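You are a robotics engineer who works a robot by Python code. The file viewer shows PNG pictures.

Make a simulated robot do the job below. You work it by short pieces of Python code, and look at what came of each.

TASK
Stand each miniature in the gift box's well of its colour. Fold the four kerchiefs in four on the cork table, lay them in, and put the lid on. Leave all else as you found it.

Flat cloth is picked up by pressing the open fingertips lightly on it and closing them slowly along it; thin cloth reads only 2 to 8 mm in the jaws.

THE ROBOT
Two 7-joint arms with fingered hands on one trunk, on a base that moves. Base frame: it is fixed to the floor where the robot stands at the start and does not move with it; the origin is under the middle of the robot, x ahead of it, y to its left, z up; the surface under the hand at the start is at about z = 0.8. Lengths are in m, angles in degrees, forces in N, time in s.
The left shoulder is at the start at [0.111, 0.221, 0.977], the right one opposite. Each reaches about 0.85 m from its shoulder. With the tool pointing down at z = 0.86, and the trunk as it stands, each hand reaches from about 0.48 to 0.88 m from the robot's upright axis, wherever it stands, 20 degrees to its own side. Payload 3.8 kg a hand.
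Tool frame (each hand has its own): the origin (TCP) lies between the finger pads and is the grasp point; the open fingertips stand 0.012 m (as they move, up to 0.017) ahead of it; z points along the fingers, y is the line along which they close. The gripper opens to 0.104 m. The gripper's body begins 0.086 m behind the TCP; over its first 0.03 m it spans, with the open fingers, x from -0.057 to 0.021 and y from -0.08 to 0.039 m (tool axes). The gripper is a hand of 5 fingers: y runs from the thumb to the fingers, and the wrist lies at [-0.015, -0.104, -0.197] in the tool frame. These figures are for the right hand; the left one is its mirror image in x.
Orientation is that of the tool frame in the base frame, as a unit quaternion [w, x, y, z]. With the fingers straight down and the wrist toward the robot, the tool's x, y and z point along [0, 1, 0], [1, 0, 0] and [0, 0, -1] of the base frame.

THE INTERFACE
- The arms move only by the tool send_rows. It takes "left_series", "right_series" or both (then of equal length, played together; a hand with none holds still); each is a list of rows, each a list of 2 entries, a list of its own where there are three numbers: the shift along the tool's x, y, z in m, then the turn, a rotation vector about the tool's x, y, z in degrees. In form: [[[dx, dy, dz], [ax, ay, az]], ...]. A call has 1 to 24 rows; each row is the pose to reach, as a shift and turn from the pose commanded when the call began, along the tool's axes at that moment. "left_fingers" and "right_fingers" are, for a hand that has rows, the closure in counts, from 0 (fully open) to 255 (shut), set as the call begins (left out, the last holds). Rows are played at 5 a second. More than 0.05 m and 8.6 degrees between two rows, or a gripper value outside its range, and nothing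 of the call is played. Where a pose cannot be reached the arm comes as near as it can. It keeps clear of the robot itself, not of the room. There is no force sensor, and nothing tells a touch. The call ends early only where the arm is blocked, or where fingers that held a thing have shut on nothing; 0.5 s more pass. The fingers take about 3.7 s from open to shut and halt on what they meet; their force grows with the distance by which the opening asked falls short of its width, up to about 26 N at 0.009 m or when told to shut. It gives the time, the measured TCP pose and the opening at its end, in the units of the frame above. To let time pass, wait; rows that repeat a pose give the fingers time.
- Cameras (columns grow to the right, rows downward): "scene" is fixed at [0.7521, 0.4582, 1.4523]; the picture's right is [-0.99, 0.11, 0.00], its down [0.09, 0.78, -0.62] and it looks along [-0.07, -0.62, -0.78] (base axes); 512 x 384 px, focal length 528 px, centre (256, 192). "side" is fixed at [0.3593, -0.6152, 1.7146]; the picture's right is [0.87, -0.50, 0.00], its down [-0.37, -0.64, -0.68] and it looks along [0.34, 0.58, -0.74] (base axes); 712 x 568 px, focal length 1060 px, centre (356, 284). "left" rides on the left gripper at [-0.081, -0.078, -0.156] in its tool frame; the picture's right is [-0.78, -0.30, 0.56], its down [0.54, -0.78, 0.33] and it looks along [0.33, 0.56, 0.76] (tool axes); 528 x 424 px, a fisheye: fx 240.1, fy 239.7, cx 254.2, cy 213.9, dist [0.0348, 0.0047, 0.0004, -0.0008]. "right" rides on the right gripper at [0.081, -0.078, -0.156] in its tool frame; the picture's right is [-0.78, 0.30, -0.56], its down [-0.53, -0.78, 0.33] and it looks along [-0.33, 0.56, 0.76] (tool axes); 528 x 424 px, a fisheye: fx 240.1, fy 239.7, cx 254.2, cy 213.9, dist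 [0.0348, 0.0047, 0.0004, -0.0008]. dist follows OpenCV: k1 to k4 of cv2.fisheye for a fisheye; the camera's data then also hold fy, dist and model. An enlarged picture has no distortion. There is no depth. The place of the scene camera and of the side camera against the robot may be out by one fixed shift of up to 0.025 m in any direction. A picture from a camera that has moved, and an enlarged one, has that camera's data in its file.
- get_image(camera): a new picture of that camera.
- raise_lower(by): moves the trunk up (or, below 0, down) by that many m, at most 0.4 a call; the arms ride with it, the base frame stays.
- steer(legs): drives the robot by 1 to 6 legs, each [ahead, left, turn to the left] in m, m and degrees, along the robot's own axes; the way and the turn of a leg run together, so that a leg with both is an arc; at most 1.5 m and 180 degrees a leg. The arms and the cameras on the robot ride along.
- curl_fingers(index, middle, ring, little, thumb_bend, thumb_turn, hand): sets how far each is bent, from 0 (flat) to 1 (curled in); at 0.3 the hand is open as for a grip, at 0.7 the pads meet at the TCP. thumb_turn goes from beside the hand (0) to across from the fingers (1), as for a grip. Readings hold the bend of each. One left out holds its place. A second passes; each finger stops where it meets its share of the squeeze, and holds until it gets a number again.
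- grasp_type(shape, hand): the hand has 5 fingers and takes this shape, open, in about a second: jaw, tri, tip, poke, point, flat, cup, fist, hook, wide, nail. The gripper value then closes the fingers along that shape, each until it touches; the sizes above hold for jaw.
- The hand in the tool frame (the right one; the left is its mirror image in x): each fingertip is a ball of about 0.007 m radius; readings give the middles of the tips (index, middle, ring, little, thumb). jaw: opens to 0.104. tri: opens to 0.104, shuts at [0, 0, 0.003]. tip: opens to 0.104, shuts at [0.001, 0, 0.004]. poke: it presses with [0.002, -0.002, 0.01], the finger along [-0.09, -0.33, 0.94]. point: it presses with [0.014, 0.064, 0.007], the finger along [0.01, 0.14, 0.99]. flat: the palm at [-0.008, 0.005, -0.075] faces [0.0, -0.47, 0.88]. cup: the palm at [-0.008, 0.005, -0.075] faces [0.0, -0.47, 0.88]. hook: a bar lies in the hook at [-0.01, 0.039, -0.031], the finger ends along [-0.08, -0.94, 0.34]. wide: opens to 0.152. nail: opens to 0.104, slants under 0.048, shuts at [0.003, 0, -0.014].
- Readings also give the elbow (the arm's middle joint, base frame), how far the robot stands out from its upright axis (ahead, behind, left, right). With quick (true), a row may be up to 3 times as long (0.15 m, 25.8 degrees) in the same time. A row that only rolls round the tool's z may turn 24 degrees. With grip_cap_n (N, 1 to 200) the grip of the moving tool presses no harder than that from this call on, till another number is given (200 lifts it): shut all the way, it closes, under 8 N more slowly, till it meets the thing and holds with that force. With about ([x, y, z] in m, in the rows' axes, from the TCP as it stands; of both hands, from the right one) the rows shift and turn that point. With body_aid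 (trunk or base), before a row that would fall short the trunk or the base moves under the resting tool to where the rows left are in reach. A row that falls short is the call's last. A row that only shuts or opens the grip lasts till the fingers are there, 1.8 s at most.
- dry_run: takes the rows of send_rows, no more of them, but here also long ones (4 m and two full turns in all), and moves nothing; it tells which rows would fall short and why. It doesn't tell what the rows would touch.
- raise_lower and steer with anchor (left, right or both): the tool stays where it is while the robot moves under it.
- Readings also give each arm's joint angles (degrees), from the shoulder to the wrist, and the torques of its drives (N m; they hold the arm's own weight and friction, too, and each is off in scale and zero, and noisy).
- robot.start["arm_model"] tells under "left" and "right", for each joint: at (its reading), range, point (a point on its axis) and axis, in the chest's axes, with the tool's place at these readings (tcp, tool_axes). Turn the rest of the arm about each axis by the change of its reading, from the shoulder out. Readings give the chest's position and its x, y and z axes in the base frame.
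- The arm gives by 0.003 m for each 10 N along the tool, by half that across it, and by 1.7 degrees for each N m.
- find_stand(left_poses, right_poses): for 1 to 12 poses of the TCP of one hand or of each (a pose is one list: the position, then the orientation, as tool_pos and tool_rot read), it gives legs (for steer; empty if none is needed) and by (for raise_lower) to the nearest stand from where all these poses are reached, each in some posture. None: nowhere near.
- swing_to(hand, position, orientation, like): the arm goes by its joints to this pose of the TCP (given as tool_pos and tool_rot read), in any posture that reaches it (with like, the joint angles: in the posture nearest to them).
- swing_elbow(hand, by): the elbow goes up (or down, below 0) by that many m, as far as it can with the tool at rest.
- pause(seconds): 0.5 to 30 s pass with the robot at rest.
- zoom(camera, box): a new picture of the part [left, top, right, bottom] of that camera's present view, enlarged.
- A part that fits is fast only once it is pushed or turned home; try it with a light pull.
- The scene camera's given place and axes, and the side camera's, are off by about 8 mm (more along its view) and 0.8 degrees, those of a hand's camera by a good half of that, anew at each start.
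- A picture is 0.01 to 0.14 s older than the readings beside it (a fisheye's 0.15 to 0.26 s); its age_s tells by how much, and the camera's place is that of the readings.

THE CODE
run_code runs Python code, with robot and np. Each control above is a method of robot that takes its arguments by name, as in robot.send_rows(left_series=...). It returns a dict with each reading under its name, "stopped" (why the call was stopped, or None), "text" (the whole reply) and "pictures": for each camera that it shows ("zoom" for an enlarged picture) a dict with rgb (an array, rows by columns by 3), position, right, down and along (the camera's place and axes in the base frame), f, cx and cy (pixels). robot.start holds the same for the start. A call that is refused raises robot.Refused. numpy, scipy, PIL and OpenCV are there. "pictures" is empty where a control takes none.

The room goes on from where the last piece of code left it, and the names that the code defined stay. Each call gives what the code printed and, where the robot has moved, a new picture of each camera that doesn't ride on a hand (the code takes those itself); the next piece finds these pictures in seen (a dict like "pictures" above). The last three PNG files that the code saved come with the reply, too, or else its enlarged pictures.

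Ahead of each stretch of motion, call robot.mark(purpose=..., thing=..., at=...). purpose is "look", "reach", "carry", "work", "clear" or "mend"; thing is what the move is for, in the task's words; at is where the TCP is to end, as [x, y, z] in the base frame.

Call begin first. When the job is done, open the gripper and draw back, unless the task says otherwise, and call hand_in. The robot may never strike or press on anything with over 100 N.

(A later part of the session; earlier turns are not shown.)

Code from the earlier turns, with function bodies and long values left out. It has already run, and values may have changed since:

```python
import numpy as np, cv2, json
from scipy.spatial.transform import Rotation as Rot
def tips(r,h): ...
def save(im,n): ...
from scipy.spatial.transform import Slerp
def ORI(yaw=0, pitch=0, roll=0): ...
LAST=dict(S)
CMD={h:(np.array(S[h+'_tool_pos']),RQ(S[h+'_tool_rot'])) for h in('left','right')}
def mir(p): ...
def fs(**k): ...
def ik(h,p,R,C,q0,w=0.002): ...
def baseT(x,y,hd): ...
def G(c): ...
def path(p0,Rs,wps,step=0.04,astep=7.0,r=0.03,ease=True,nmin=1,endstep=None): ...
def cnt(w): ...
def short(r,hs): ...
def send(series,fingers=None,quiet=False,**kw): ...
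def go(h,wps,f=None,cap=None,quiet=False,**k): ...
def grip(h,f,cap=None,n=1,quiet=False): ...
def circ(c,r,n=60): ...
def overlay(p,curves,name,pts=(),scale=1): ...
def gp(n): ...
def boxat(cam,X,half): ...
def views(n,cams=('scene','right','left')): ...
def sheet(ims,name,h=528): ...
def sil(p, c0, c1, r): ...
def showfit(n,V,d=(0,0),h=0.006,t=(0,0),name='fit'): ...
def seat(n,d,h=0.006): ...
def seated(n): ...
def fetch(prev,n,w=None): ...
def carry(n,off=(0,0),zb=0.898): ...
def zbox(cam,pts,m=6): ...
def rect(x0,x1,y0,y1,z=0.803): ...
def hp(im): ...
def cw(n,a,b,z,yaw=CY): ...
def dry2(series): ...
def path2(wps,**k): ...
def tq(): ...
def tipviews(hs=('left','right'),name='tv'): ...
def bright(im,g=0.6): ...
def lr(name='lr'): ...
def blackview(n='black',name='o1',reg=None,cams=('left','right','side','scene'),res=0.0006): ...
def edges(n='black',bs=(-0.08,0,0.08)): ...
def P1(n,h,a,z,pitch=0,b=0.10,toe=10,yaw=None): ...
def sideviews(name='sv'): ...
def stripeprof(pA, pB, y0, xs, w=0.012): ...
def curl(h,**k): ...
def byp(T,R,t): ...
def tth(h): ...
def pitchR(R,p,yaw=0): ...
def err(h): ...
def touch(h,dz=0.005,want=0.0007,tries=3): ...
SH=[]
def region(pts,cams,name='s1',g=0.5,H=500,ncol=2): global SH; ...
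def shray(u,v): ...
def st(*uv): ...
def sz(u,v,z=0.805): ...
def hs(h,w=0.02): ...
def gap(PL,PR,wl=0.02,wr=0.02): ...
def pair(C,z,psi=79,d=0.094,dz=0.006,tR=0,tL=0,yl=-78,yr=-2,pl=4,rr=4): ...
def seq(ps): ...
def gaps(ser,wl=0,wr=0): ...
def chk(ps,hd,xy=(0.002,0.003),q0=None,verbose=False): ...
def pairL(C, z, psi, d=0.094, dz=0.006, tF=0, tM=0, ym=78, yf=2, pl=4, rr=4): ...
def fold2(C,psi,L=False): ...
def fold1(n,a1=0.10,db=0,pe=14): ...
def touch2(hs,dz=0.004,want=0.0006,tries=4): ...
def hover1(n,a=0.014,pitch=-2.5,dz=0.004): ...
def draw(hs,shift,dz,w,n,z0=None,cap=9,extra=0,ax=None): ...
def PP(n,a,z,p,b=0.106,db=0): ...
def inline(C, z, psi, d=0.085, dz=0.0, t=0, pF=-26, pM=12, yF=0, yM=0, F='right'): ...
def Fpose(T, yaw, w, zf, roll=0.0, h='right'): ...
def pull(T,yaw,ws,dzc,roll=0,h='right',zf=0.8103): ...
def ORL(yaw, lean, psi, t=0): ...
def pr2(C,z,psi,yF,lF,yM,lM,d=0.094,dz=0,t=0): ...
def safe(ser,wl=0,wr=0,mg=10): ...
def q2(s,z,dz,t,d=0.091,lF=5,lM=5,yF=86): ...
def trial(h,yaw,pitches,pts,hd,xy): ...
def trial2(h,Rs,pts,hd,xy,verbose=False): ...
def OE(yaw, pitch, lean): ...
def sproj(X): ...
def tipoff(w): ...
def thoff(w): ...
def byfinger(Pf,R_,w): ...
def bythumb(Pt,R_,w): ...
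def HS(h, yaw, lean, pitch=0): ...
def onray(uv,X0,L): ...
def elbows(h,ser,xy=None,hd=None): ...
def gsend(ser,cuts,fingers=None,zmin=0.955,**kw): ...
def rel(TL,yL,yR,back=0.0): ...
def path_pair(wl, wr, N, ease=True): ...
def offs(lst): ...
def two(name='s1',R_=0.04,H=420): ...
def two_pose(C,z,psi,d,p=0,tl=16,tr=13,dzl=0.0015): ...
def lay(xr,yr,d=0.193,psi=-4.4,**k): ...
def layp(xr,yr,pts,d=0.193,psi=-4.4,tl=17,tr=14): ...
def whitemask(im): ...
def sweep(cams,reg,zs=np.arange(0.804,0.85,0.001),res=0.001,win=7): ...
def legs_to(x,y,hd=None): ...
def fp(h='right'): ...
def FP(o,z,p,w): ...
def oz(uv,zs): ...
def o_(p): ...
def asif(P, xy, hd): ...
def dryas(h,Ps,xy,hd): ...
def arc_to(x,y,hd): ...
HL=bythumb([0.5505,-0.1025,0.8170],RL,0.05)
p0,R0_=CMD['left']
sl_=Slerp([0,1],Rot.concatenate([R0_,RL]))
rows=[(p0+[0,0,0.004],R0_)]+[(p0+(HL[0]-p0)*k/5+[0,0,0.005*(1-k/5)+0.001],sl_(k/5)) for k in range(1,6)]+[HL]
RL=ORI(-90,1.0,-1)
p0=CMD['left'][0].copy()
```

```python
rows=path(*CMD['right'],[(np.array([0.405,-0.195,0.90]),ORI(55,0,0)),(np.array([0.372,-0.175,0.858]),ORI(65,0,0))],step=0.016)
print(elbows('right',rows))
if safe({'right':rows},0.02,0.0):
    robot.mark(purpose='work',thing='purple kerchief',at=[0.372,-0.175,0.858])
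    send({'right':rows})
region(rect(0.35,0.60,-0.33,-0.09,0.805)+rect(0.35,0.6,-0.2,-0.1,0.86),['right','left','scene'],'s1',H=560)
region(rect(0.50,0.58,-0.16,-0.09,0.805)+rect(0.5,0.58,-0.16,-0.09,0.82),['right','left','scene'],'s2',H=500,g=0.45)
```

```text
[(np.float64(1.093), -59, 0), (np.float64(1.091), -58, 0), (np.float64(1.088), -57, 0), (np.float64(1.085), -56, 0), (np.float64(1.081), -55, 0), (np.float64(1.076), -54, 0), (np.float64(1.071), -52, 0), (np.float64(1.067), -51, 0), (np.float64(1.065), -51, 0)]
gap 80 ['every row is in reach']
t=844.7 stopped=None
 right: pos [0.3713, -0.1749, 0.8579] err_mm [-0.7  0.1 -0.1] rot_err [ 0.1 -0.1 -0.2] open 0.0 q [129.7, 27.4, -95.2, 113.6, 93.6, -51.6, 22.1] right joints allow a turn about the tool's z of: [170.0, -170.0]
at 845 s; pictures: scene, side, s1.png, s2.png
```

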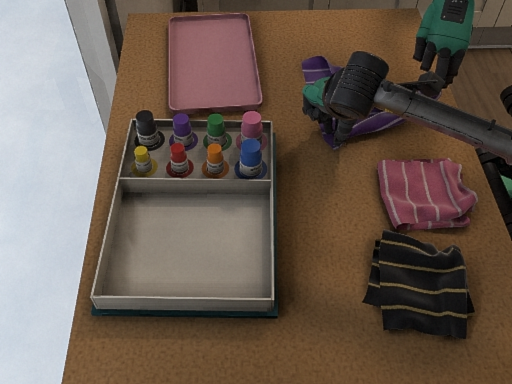

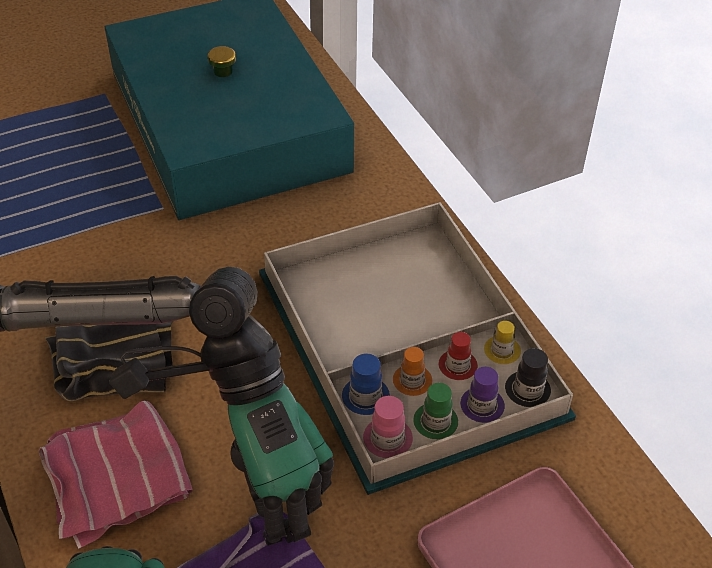

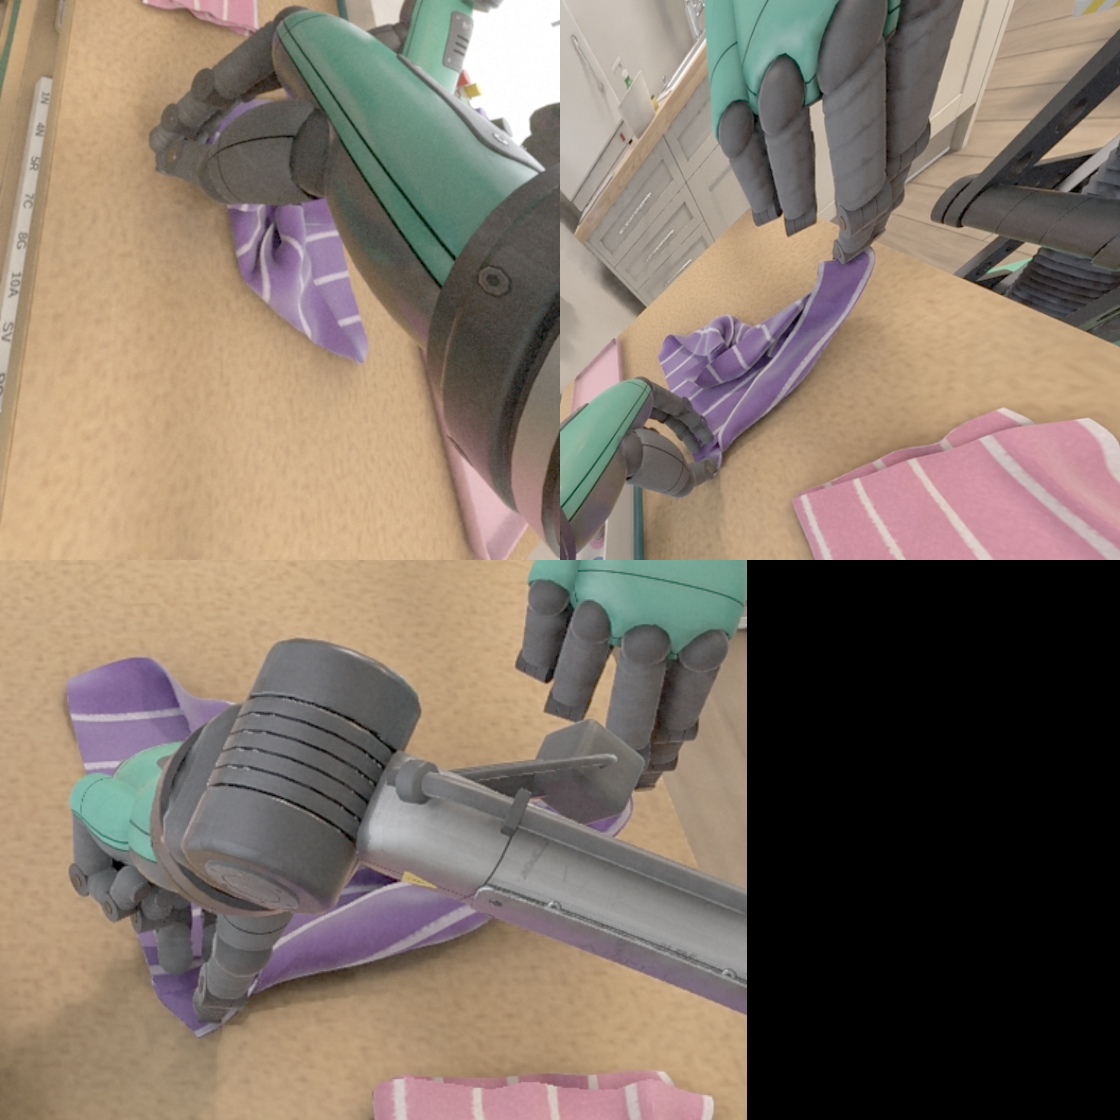

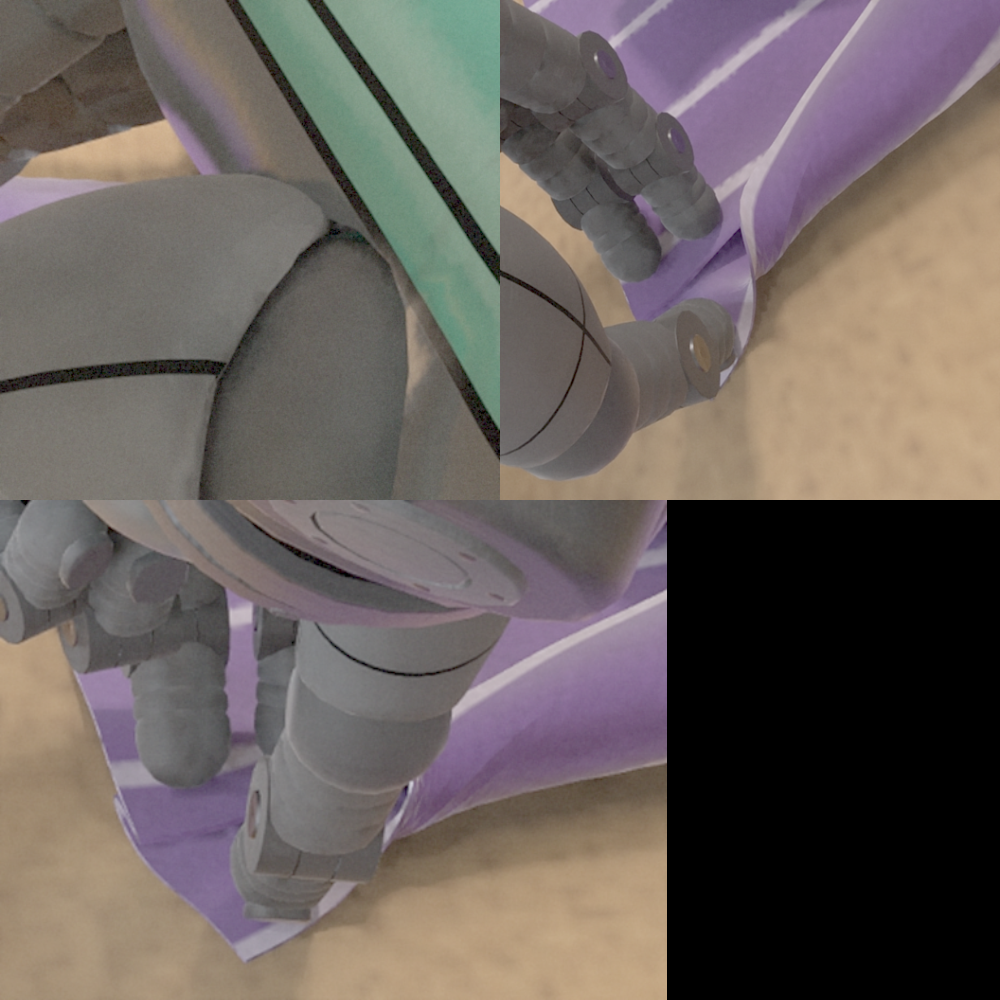

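```python
p0,R0_=CMD['left']
rows=[(p0+[0,0,0.005],R0_),(p0+[0,0.002,0.014],R0_),(p0+[0,0.004,0.024],R0_),(p0+[0,0.005,0.029],R0_)]
robot.mark(purpose='mend',thing='purple kerchief',at=rows[-1][0].round(3).tolist())
send({'left':rows},{'left':cnt(0.032)},quiet=True);print(np.round(tips(LAST,'left')[[0,1,4]],4))
region(rect(0.47,0.59,-0.18,-0.07,0.805)+rect(0.47,0.59,-0.18,-0.07,0.83),['left','scene','side'],'s2',H=560,g=0.45)
```

```text
[[ 0.5422 -0.14    0.8372]
 [ 0.5594 -0.1394  0.8382]
 [ 0.5504 -0.0928  0.838 ]]
at 846 s; pictures: scene, side, s2.png
```

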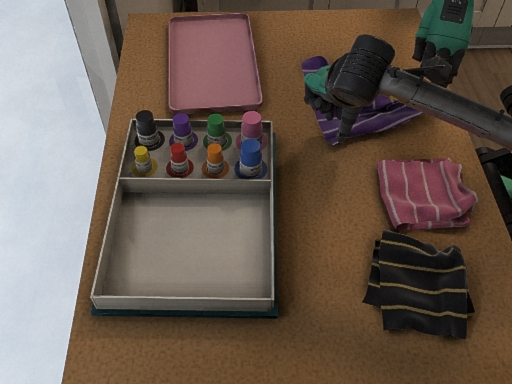

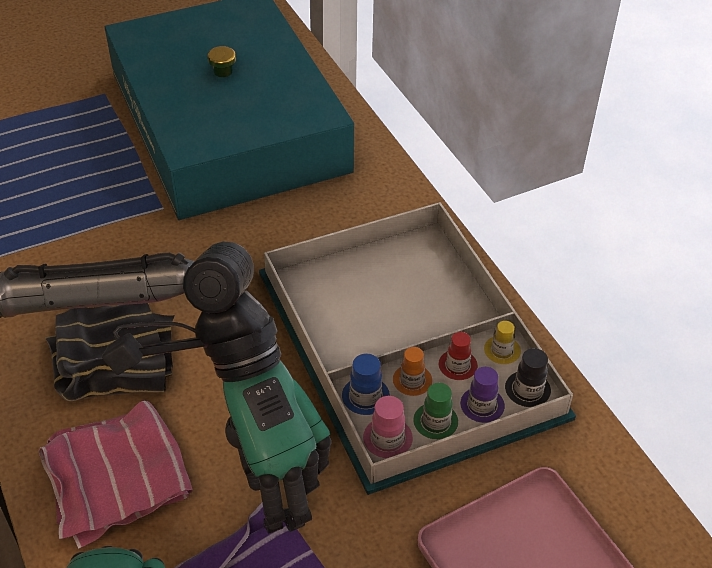

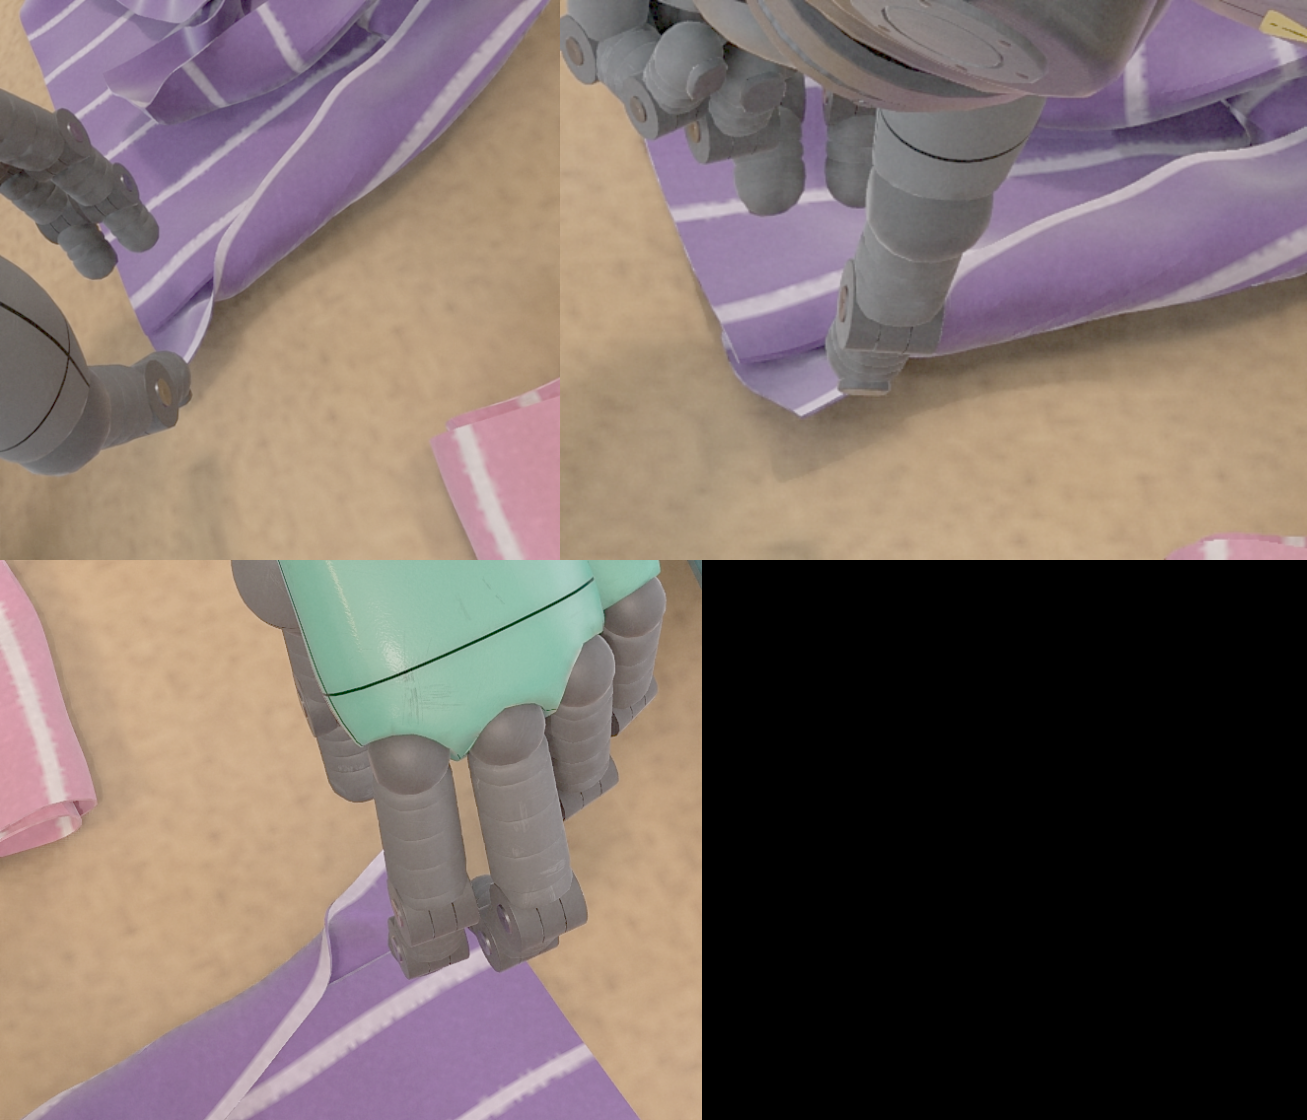

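```python
def epi(uv,zs):
    for z in zs:
        X=sz(*uv,z);print(z,X,sproj(X))
print('corner (scene ray)');epi((801,414),(0.807,0.812,0.817,0.822))
print('edge in side at the bend');epi((329,912),(0.812,0.818,0.824,0.83))
print('edge in side 2');epi((328,980),(0.815,0.821,0.827,0.833))
print('edge in side 3');epi((375,858),(0.81,0.815,0.82,0.825))
print('pleat',sz(735,362,0.809),sz(830,345,0.809),'stripe',sz(720,315,0.808),sz(830,285,0.808))
```

```text
corner (scene ray)
0.807 [ 0.5577 -0.1014  0.807 ] [('left', [191, 379]), ('scene', [801, 414]), ('side', [415, 868])]
0.812 [ 0.5592 -0.0969  0.812 ] [('left', [184, 392]), ('scene', [801, 414]), ('side', [411, 839])]
0.817 [ 0.5607 -0.0924  0.817 ] [('left', [177, 407]), ('scene', [801, 414]), ('side', [407, 811])]
0.822 [ 0.5622 -0.0879  0.822 ] [('left', [170, 422]), ('scene', [801, 414]), ('side', [403, 782])]
edge in side at the bend
0.812 [ 0.5339 -0.1048  0.812 ] [('left', [242, 333]), ('scene', [920, 374]), ('side', [329, 912])]
0.818 [ 0.5327 -0.1082  0.818 ] [('left', [232, 318]), ('scene', [927, 340]), ('side', [329, 912])]
0.824 [ 0.5315 -0.1116  0.824 ] [('left', [223, 302]), ('scene', [933, 305]), ('side', [329, 912])]
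0.83 [ 0.5303 -0.1149  0.83  ] [('left', [213, 286]), ('scene', [940, 271]), ('side', [329, 912])]
edge in side 2
0.815 [ 0.5254 -0.1223  0.815 ] [('left', [238, 269]), ('scene', [945, 296]), ('side', [328, 980])]
0.821 [ 0.5242 -0.1255  0.821 ] [('left', [229, 254]), ('scene', [952, 263]), ('side', [328, 980])]
0.827 [ 0.5231 -0.1288  0.827 ] [('left', [220, 238]), ('scene', [958, 228]), ('side', [328, 980])]
0.833 [ 0.5219 -0.132   0.833 ] [('left', [210, 221]), ('scene', [965, 194]), ('side', [328, 980])]
edge in side 3
0.81 [ 0.55   -0.0961  0.81  ] [('left', [212, 383]), ('scene', [847, 420]), ('side', [375, 858])]
0.815 [ 0.5489 -0.099   0.815 ] [('left', [204, 370]), ('scene', [853, 391]), ('side', [375, 858])]
0.82 [ 0.5478 -0.1018  0.82  ] [('left', [196, 358]), ('scene', [859, 362]), ('side', [375, 858])]
0.825 [ 0.5467 -0.1046  0.825 ] [('left', [188, 346]), ('scene', [865, 333]), ('side', [375, 858])]
pleat [ 0.5684 -0.1147  0.809 ] [ 0.5489 -0.1173  0.809 ] stripe [ 0.5687 -0.1287  0.808 ] [ 0.5452 -0.1345  0.808 ]
at 846 s; pictures: none, as the robot has not moved
```

```python
RL=ORI(-76,4,-1);Wl=0.028
HL=byfinger([0.549,-0.1275,0.8158],RL,Wl)
rows=path(*CMD['left'],[(HL[0]+[0,0,0.016],RL),HL],step=0.008,astep=6,r=0.008)
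if safe({'left':rows},0.03,0.0):
    send({'left':rows},{'left':cnt(Wl)},quiet=True);print(np.round(err('left')*1000,1),LAST['left_opening'],np.round(tips(LAST,'left')[[0,1,4]],4))
region(rect(0.50,0.59,-0.16,-0.07,0.805)+rect(0.50,0.59,-0.16,-0.07,0.83),['left','scene','side'],'s2',H=500,g=0.45)
```

```text
gap 94 ['every row is in reach']
[ 0.3 -0.2 -0.1] 0.0277 [[ 0.5406 -0.1298  0.8153]
 [ 0.5576 -0.1252  0.8158]
 [ 0.5383 -0.0862  0.8135]]
at 847 s; pictures: scene, side, s2.png
```

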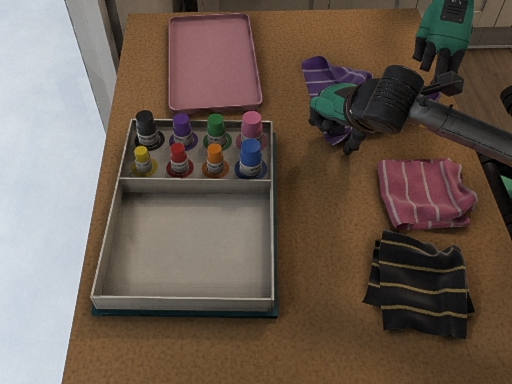

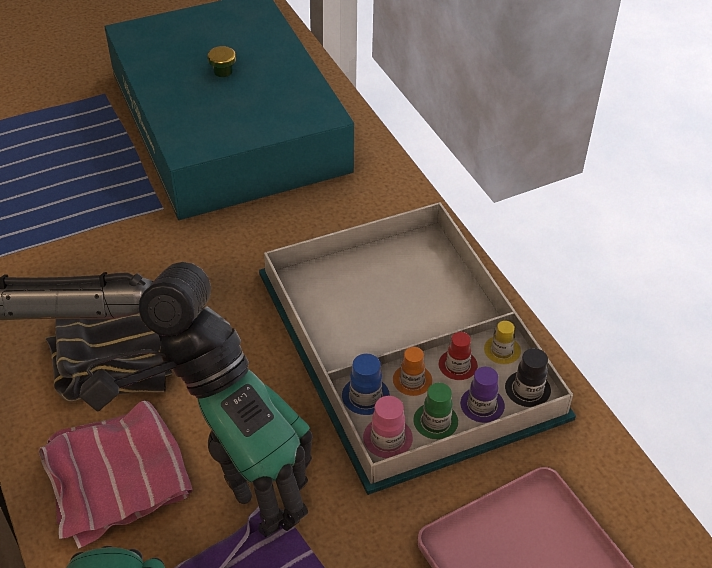

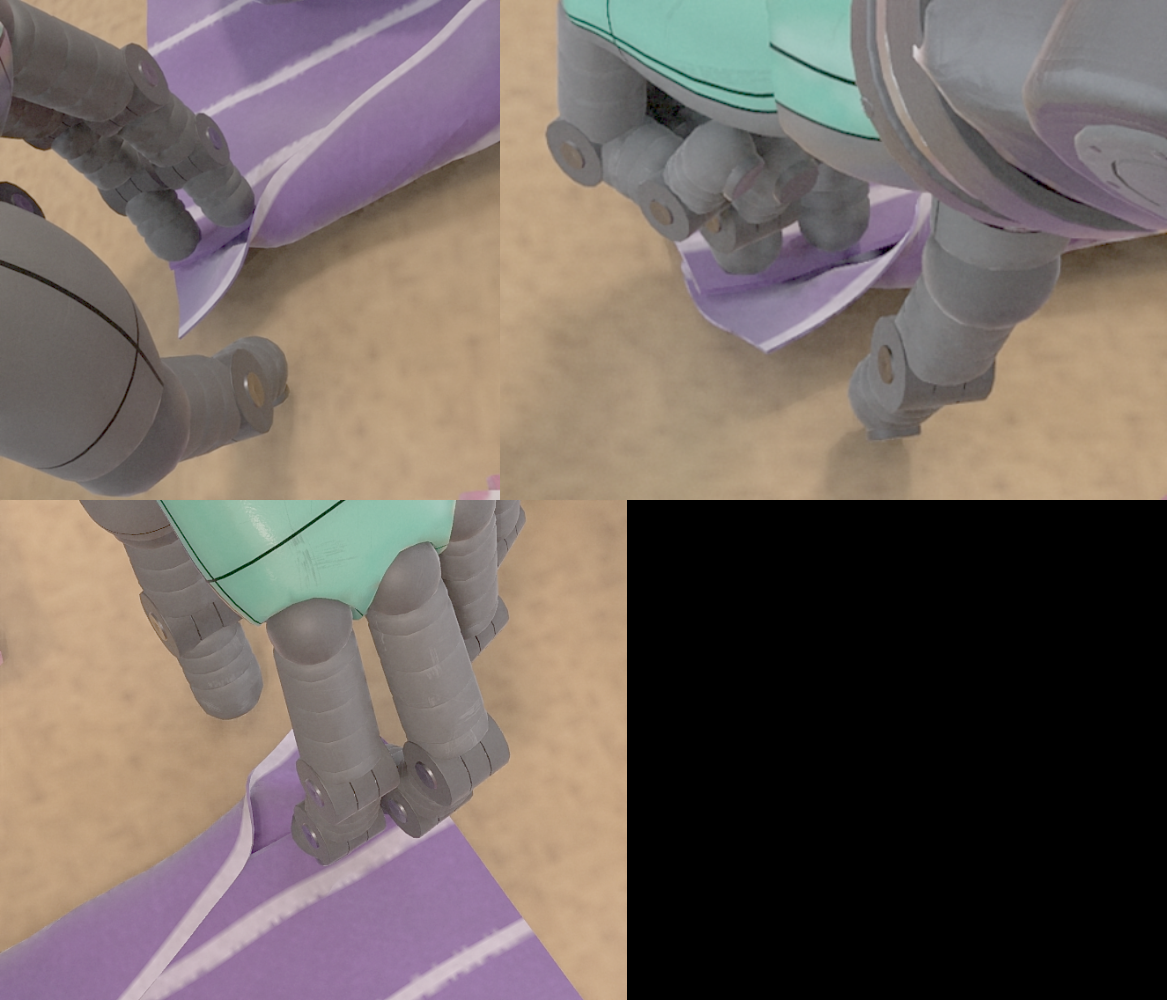

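```python
rows=[byfinger([0.549,-0.1275+0.001*min(k,5)/5,0.8146-0.0016*min(k,5)/5],ORI(-76,4+0.3*min(k,5),-1),max(0.028*(1-k/5),0)) for k in range(1,8)]
robot.mark(purpose='reach',thing='purple kerchief',at=rows[-1][0].round(3).tolist())
send({'left':rows},{'left':255},quiet=True,grip_cap_n=9);print(LAST['stopped'],np.round(err('left')*1000,1),LAST['left_opening'],np.round(tips(LAST,'left')[[0,1,4]],4))
p0,R0_=CMD['left']
send({'left':[(p0+[-x,0,z],R0_) for x,z in ((0,0.003),(0,0.011),(0.001,0.022),(0.002,0.032),(0.003,0.037))]},{'left':255},quiet=True,grip_cap_n=14);print(LAST['stopped'],LAST['left_opening'],np.round(tips(LAST,'left')[[0,1,4]],4))
region(rect(0.48,0.59,-0.17,-0.07,0.805)+rect(0.48,0.59,-0.17,-0.07,0.86),['left','scene','side'],'s2',H=500,g=0.45)
```

```text
None [0.  0.5 0.6] 0.0 [[ 0.5392 -0.1233  0.8137]
 [ 0.5556 -0.1195  0.8121]
 [ 0.5468 -0.1124  0.8125]]
None 0.0 [[ 0.5345 -0.1206  0.8501]
 [ 0.5556 -0.1181  0.848 ]
 [ 0.5451 -0.1161  0.8489]]
at 852 s; pictures: scene, side, s2.png
```

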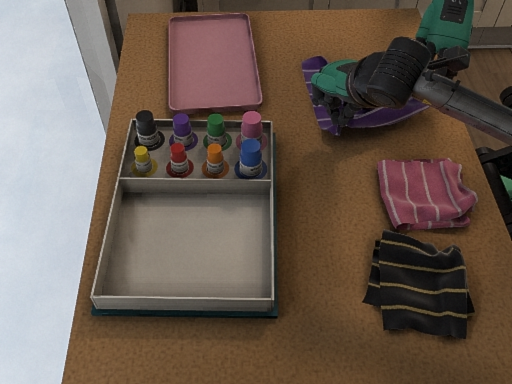

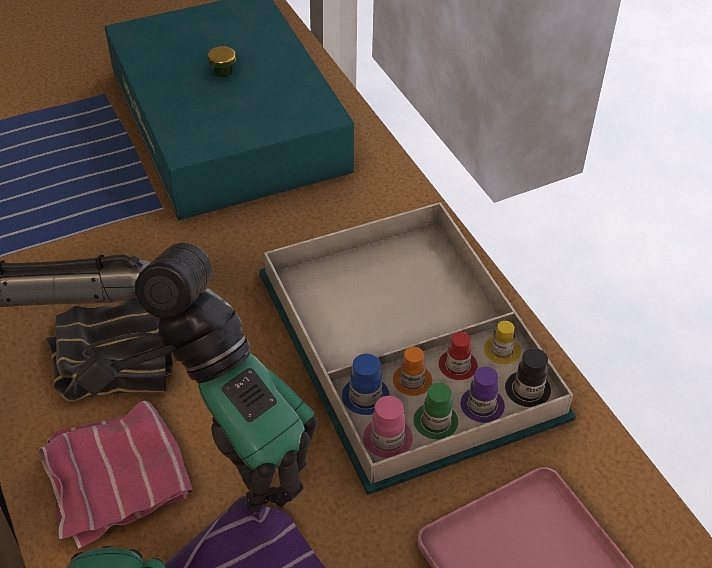

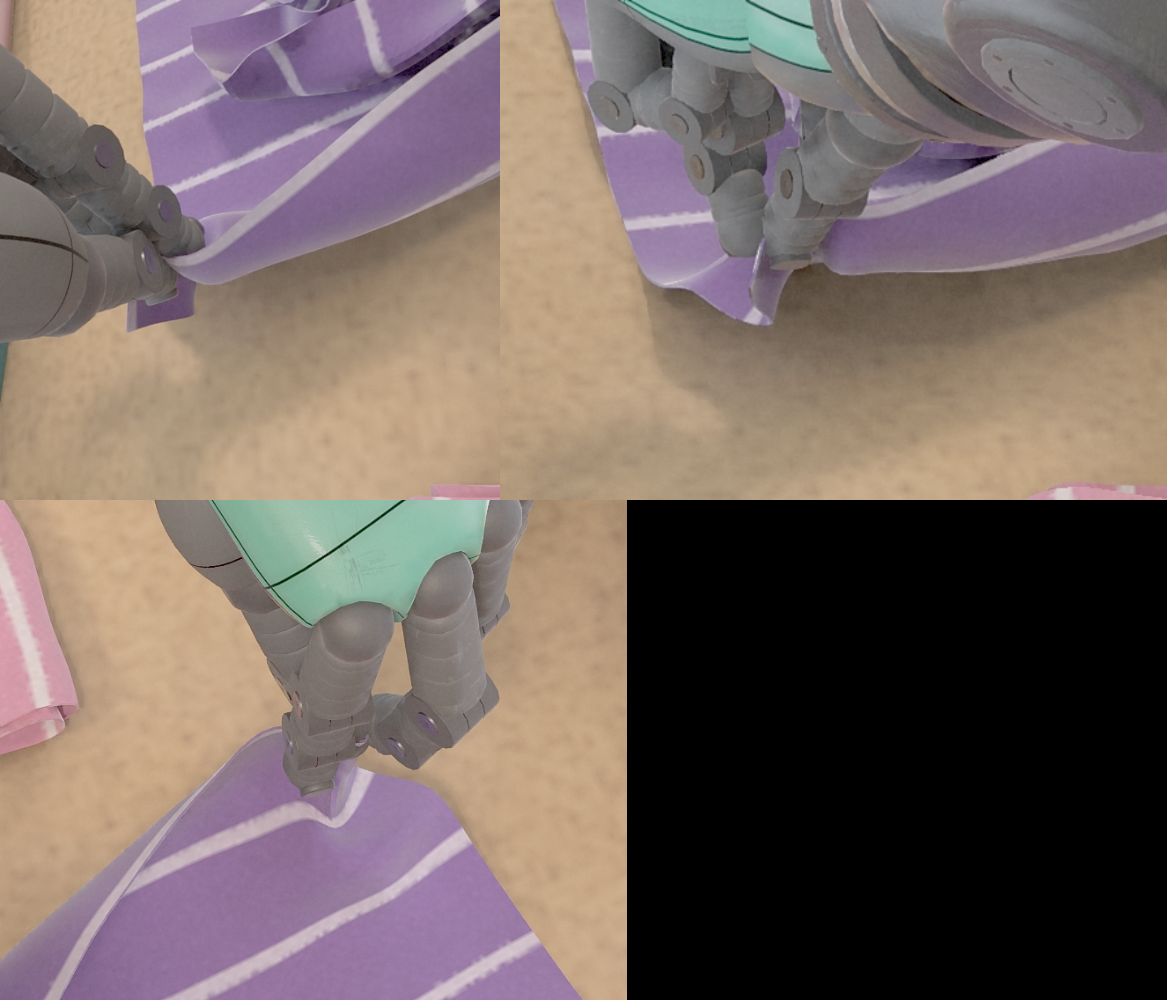

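```python
def hp2(C,z,psi,d,dz,p=0,yl=None,yr=None,tl=14,tr=12):
    v=np.array([-np.sin(np.radians(psi)),np.cos(np.radians(psi)),0]);C=np.r_[C[:2],z]
    Rz=Rot.from_euler('z',psi,degrees=True)*Rot.from_euler('y',-p,degrees=True)
    return {'left':(C+v*d/2+[0,0,dz],Rz*ORI(-tl) if yl is None else ORI(yl,p)),'right':(C-v*d/2,Rz*ORI(tr) if yr is None else ORI(yr,p))}
A=hp2((0.475,-0.19),0.90,-56,0.183,0.012,yl=-68,yr=52);B=hp2((0.51,-0.25),0.965,-30,0.185,0.03,yl=-45,yr=32);C=hp2((0.545,-0.31),1.025,-4.4,0.189,0.038)
ser=path_pair([p['left'] for p in (A,B,C)],[p['right'] for p in (A,B,C)],15)
print(elbows('left',ser['left'][::3]),elbows('right',ser['right'][::3]),[round(np.linalg.norm(a[0]-b[0]),3) for a,b in zip(ser['left'],ser['right'])])
if safe(ser,0,0):
    robot.mark(purpose='work',thing='purple kerchief',at=C['right'][0].round(3).tolist())
    gsend(ser,[8])
region([[0.545+a,-0.31+b,z] for a in(-0.06,0.06) for b in(-0.14,0.14) for z in (0.805,1.07)],['left','right','scene'],'s1',H=600,g=0.55)
```

```text
[(np.float64(0.989), -68, 0), (np.float64(1.012), -71, 0), (np.float64(1.042), -71, 0), (np.float64(1.079), -74, 0), (np.float64(1.116), -78, 0)] [(np.float64(1.071), -51, 0), (np.float64(1.08), -55, 0), (np.float64(1.089), -60, 0), (np.float64(1.1), -68, 0), (np.float64(1.116), -74, 0)] [np.float64(0.182), np.float64(0.183), np.float64(0.183), np.float64(0.183), np.float64(0.183), np.float64(0.184), np.float64(0.184), np.float64(0.185), np.float64(0.187), np.float64(0.188), np.float64(0.189), np.float64(0.19), np.float64(0.191), np.float64(0.192), np.float64(0.193)]
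gap 20 ['every row is in reach']
8 None {'left': (1.0539, [105.7, -72.3, -6.5]), 'right': (1.0911, [98.2, -63.6, 29.9])}
15 None {'left': (1.1279, [93.8, -81.8, 35.4]), 'right': (1.12, [94.4, -77.1, 39.2])}
at 857 s; pictures: scene, side, s1.png
```

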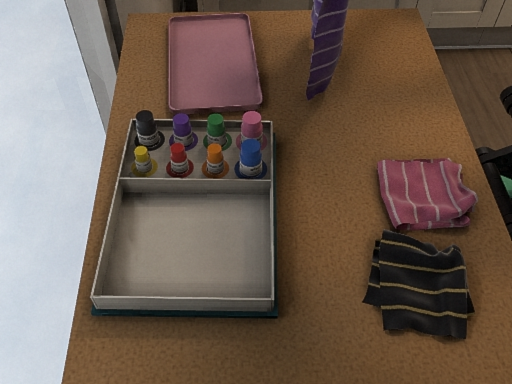

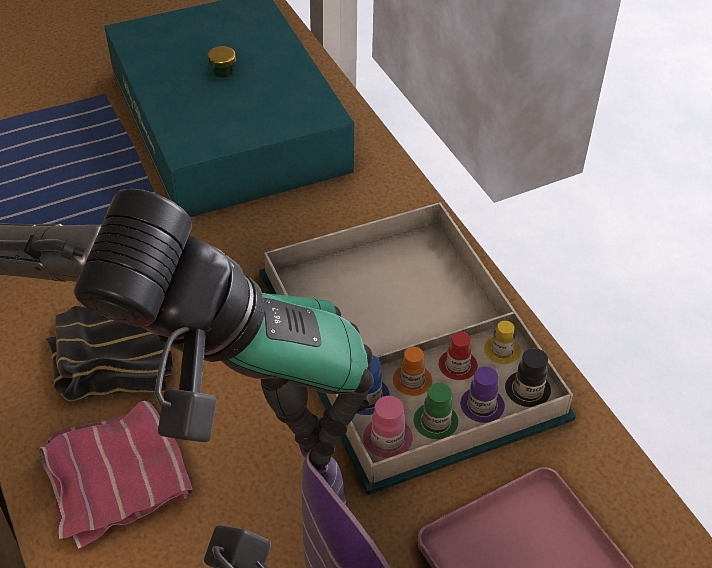

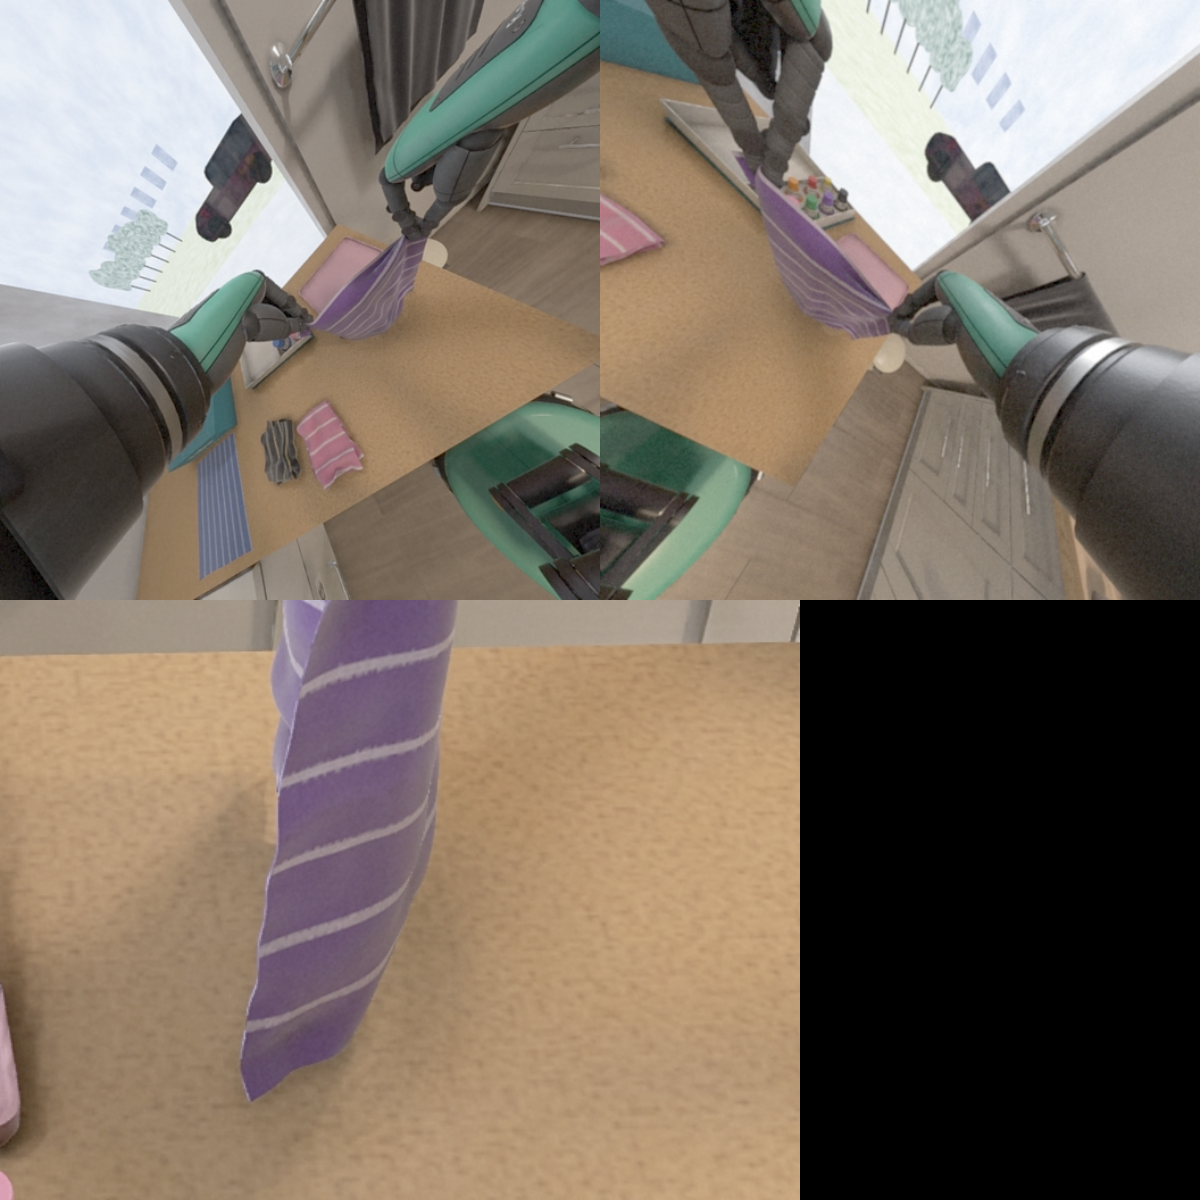

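```python
pl,pr=CMD['left'][0],CMD['right'][0]
region([pl+[0,0.01,0],pr-[0,0.02,0],[0.50,-0.2,0.81],[0.50,-0.43,0.81],[0.59,-0.2,0.81],[0.59,-0.43,0.81]],['left','right'],'s1',H=700,g=0.55)
a=zbox('side',[pl+[0,0.03,0.03],pl+[0.05,-0.1,-0.05],pl+[-0.06,-0.1,-0.05],pl+[-0.05,0.03,0.03]]);save(bright(a['rgb']),'s2')
```

```text
at 857 s; pictures: s1.png, s2.png
```

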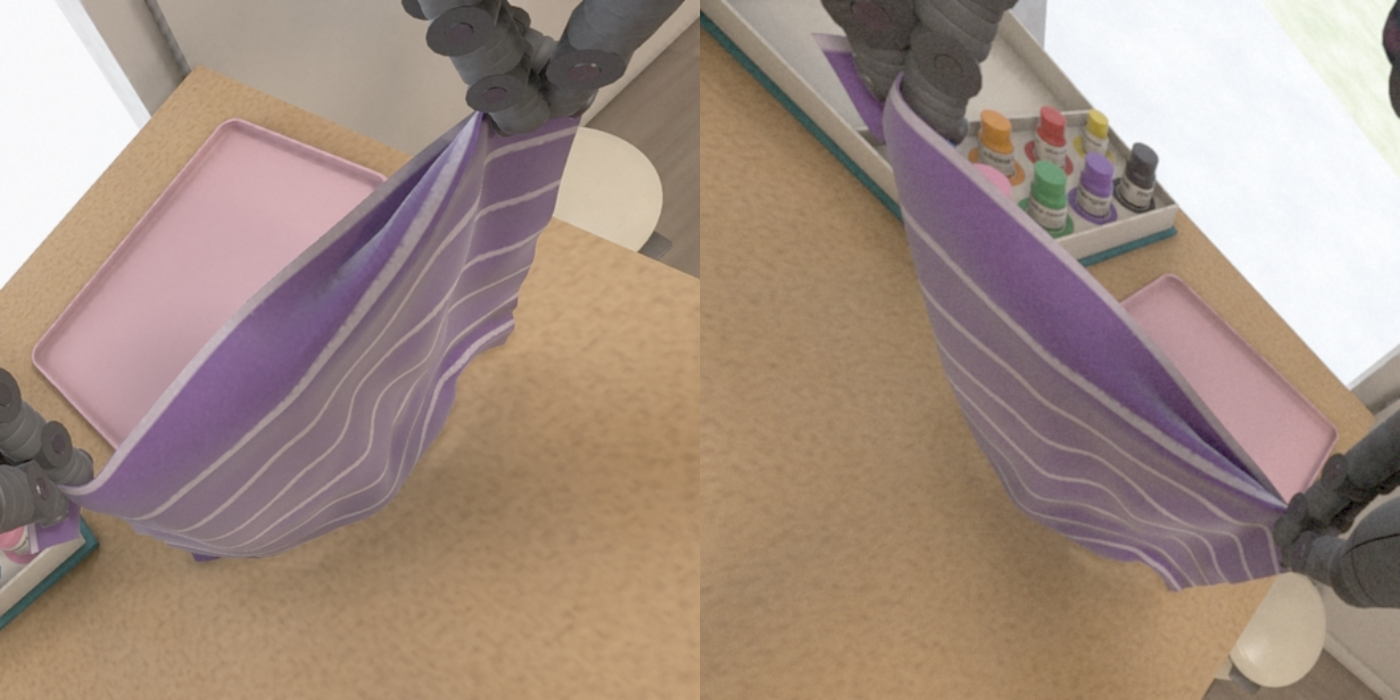

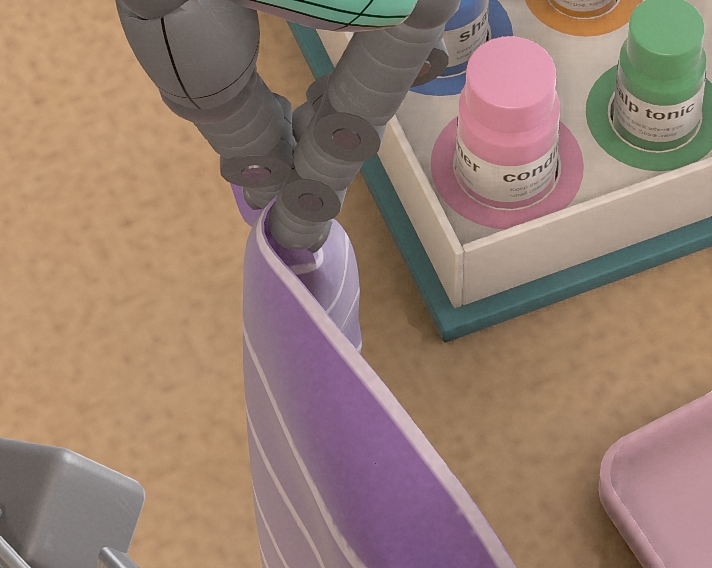

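```python
print('RB',st((505,346),(1172,591)),'R top side edge s6',st((578,130),(1281,572)))
print('mid bulge',st((370,515),(1030,520)))
for z in (0.805,0.815,0.825,0.835): print(z,sz(194,559,z))
SHs=SH
region([[0.52,-0.18,0.805],[0.62,-0.18,0.805],[0.52,-0.3,0.87],[0.62,-0.3,0.87]],['scene','left'],'s2',H=600)
```

```text
RB (array([ 0.5494, -0.4129,  0.7812]), [np.float64(2.5), np.float64(2.5)]) R top side edge s6 (array([ 0.5289, -0.4081,  1.004 ]), [np.float64(2.0), np.float64(2.0)])
mid bulge (array([ 0.538 , -0.2814,  0.7613]), [np.float64(0.2), np.float64(0.2)])
0.805 [ 0.5881 -0.1823  0.805 ]
0.815 [ 0.5849 -0.1844  0.815 ]
0.825 [ 0.5816 -0.1865  0.825 ]
0.835 [ 0.5783 -0.1886  0.835 ]
at 857 s; pictures: s2.png
```

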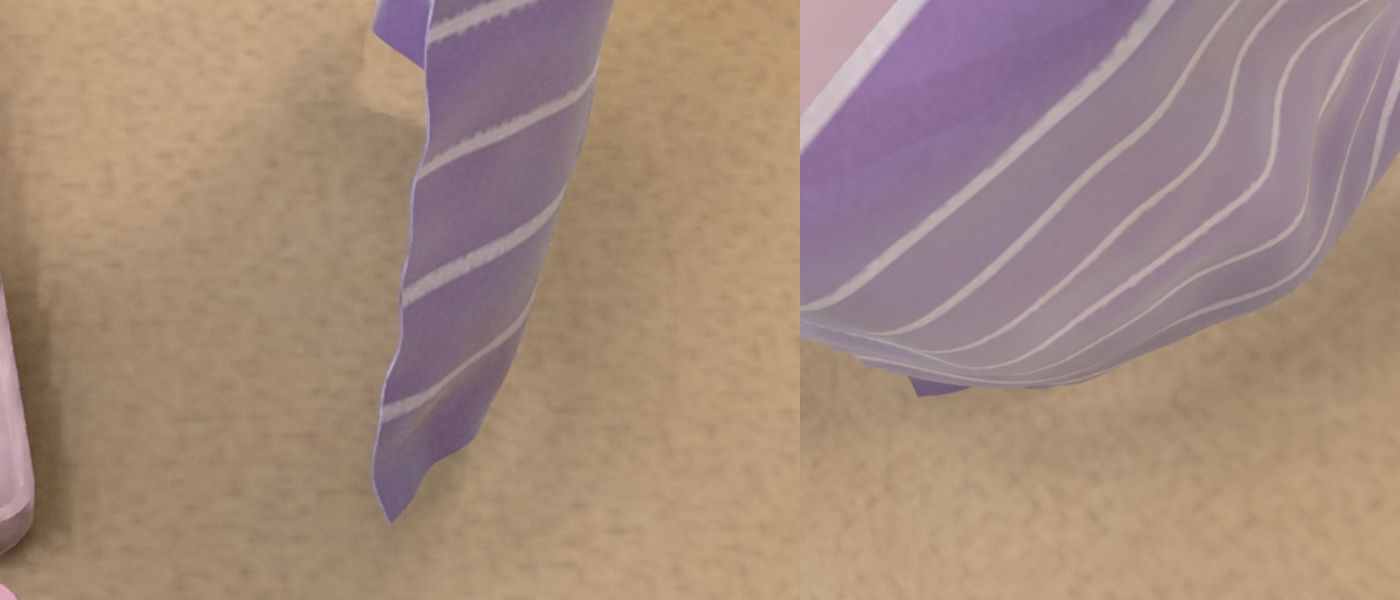

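```python
print(st((391,522),(918,396)))
for z in (0.805,0.815,0.825,0.835,0.845): print(z,sz(391,522,z),sz(374,31,z))
```

```text
(array([ 0.5811, -0.1849,  0.8197]), [np.float64(0.2), np.float64(0.2)])
0.805 [ 0.5769 -0.2004  0.805 ] [ 0.5491 -0.3851  0.805 ]
0.815 [ 0.5796 -0.1898  0.815 ] [ 0.5523 -0.3716  0.815 ]
0.825 [ 0.5824 -0.1792  0.825 ] [ 0.5555 -0.358   0.825 ]
0.835 [ 0.5851 -0.1686  0.835 ] [ 0.5586 -0.3444  0.835 ]
0.845 [ 0.5878 -0.158   0.845 ] [ 0.5618 -0.3309  0.845 ]
at 857 s; pictures: none, as the robot has not moved
```

```python
blackview('purple','o1',reg=(0.42,0.72,-0.55,-0.17),cams=('scene','right'),res=0.0006)
def ZP(x,z,p=0,yc=-0.398,d=0.198,dz=0.038,psi=-4.4):
    return hp2((x,yc-(x-0.55)*0.077),z,psi,d,dz,p)
ps=[ZP(0.600,1.030,0,d=0.194),ZP(0.626,1.026,0)]
ser=path_pair([p['left'] for p in ps],[p['right'] for p in ps],8)
print(ps[-1]['left'][0],ps[-1]['right'][0],safe(ser,0,0),elbows('right',ser['right'][::3]))
```

```text
gap 21 ['every row is in reach']
[ 0.6336 -0.3051  1.064 ] [ 0.6184 -0.5026  1.026 ] True [(np.float64(1.115), -76, 0), (np.float64(1.105), -75, 0), (np.float64(1.103), -74, 0)]
at 857 s; pictures: scene, side, o1.png
```

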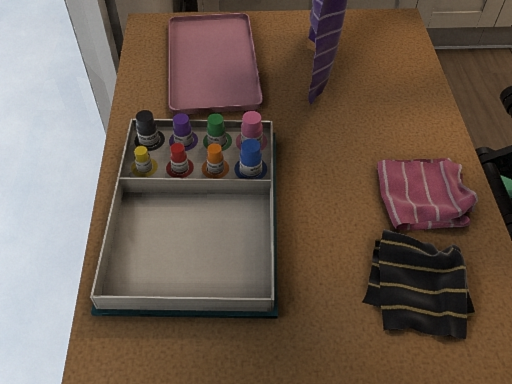

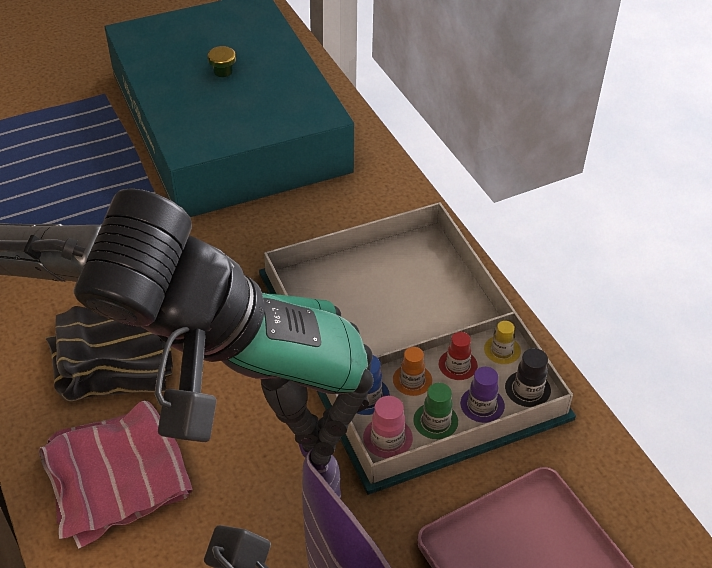

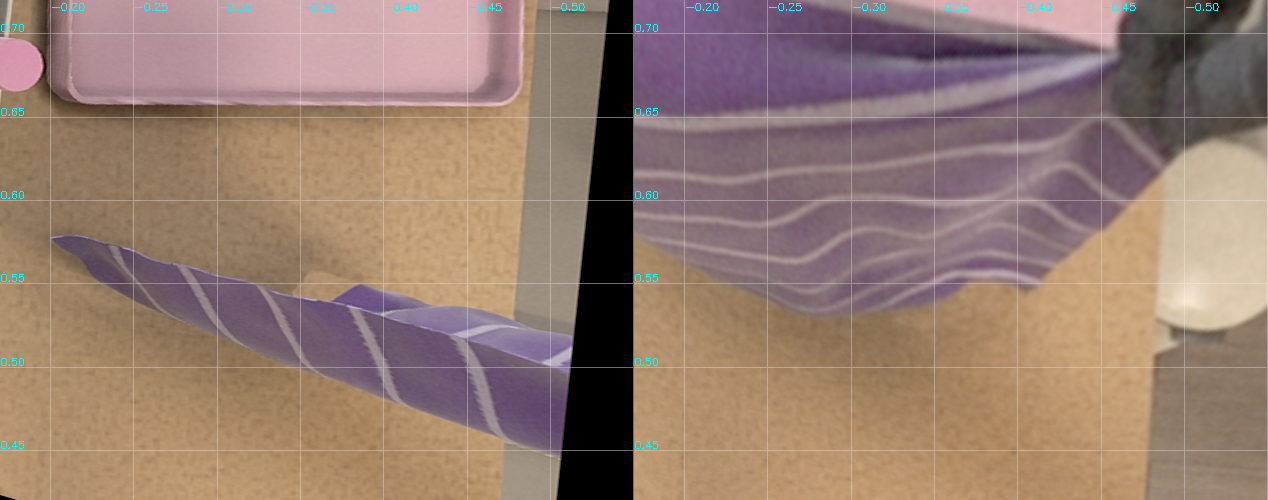

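```python
ps=[ZP(0.595,1.029,0,yc=-0.375,d=0.194),ZP(0.620,1.025,0,yc=-0.396)]
ser=path_pair([p['left'] for p in ps],[p['right'] for p in ps],9)
if safe(ser,0,0):
    robot.mark(purpose='work',thing='purple kerchief',at=ps[-1]['right'][0].round(3).tolist())
    send(ser,quiet=True);print(LAST['stopped'])
pl,pr=CMD['left'][0],CMD['right'][0]
region([pl+[0,0.01,0],pr-[0,0.02,0],[0.57,-0.27,0.81],[0.57,-0.52,0.81],[0.67,-0.27,0.81],[0.67,-0.52,0.81]],['left','right','scene'],'s1',H=600,g=0.55)
```

```text
gap 21 ['every row is in reach']
None
at 860 s; pictures: scene, side, s1.png
```

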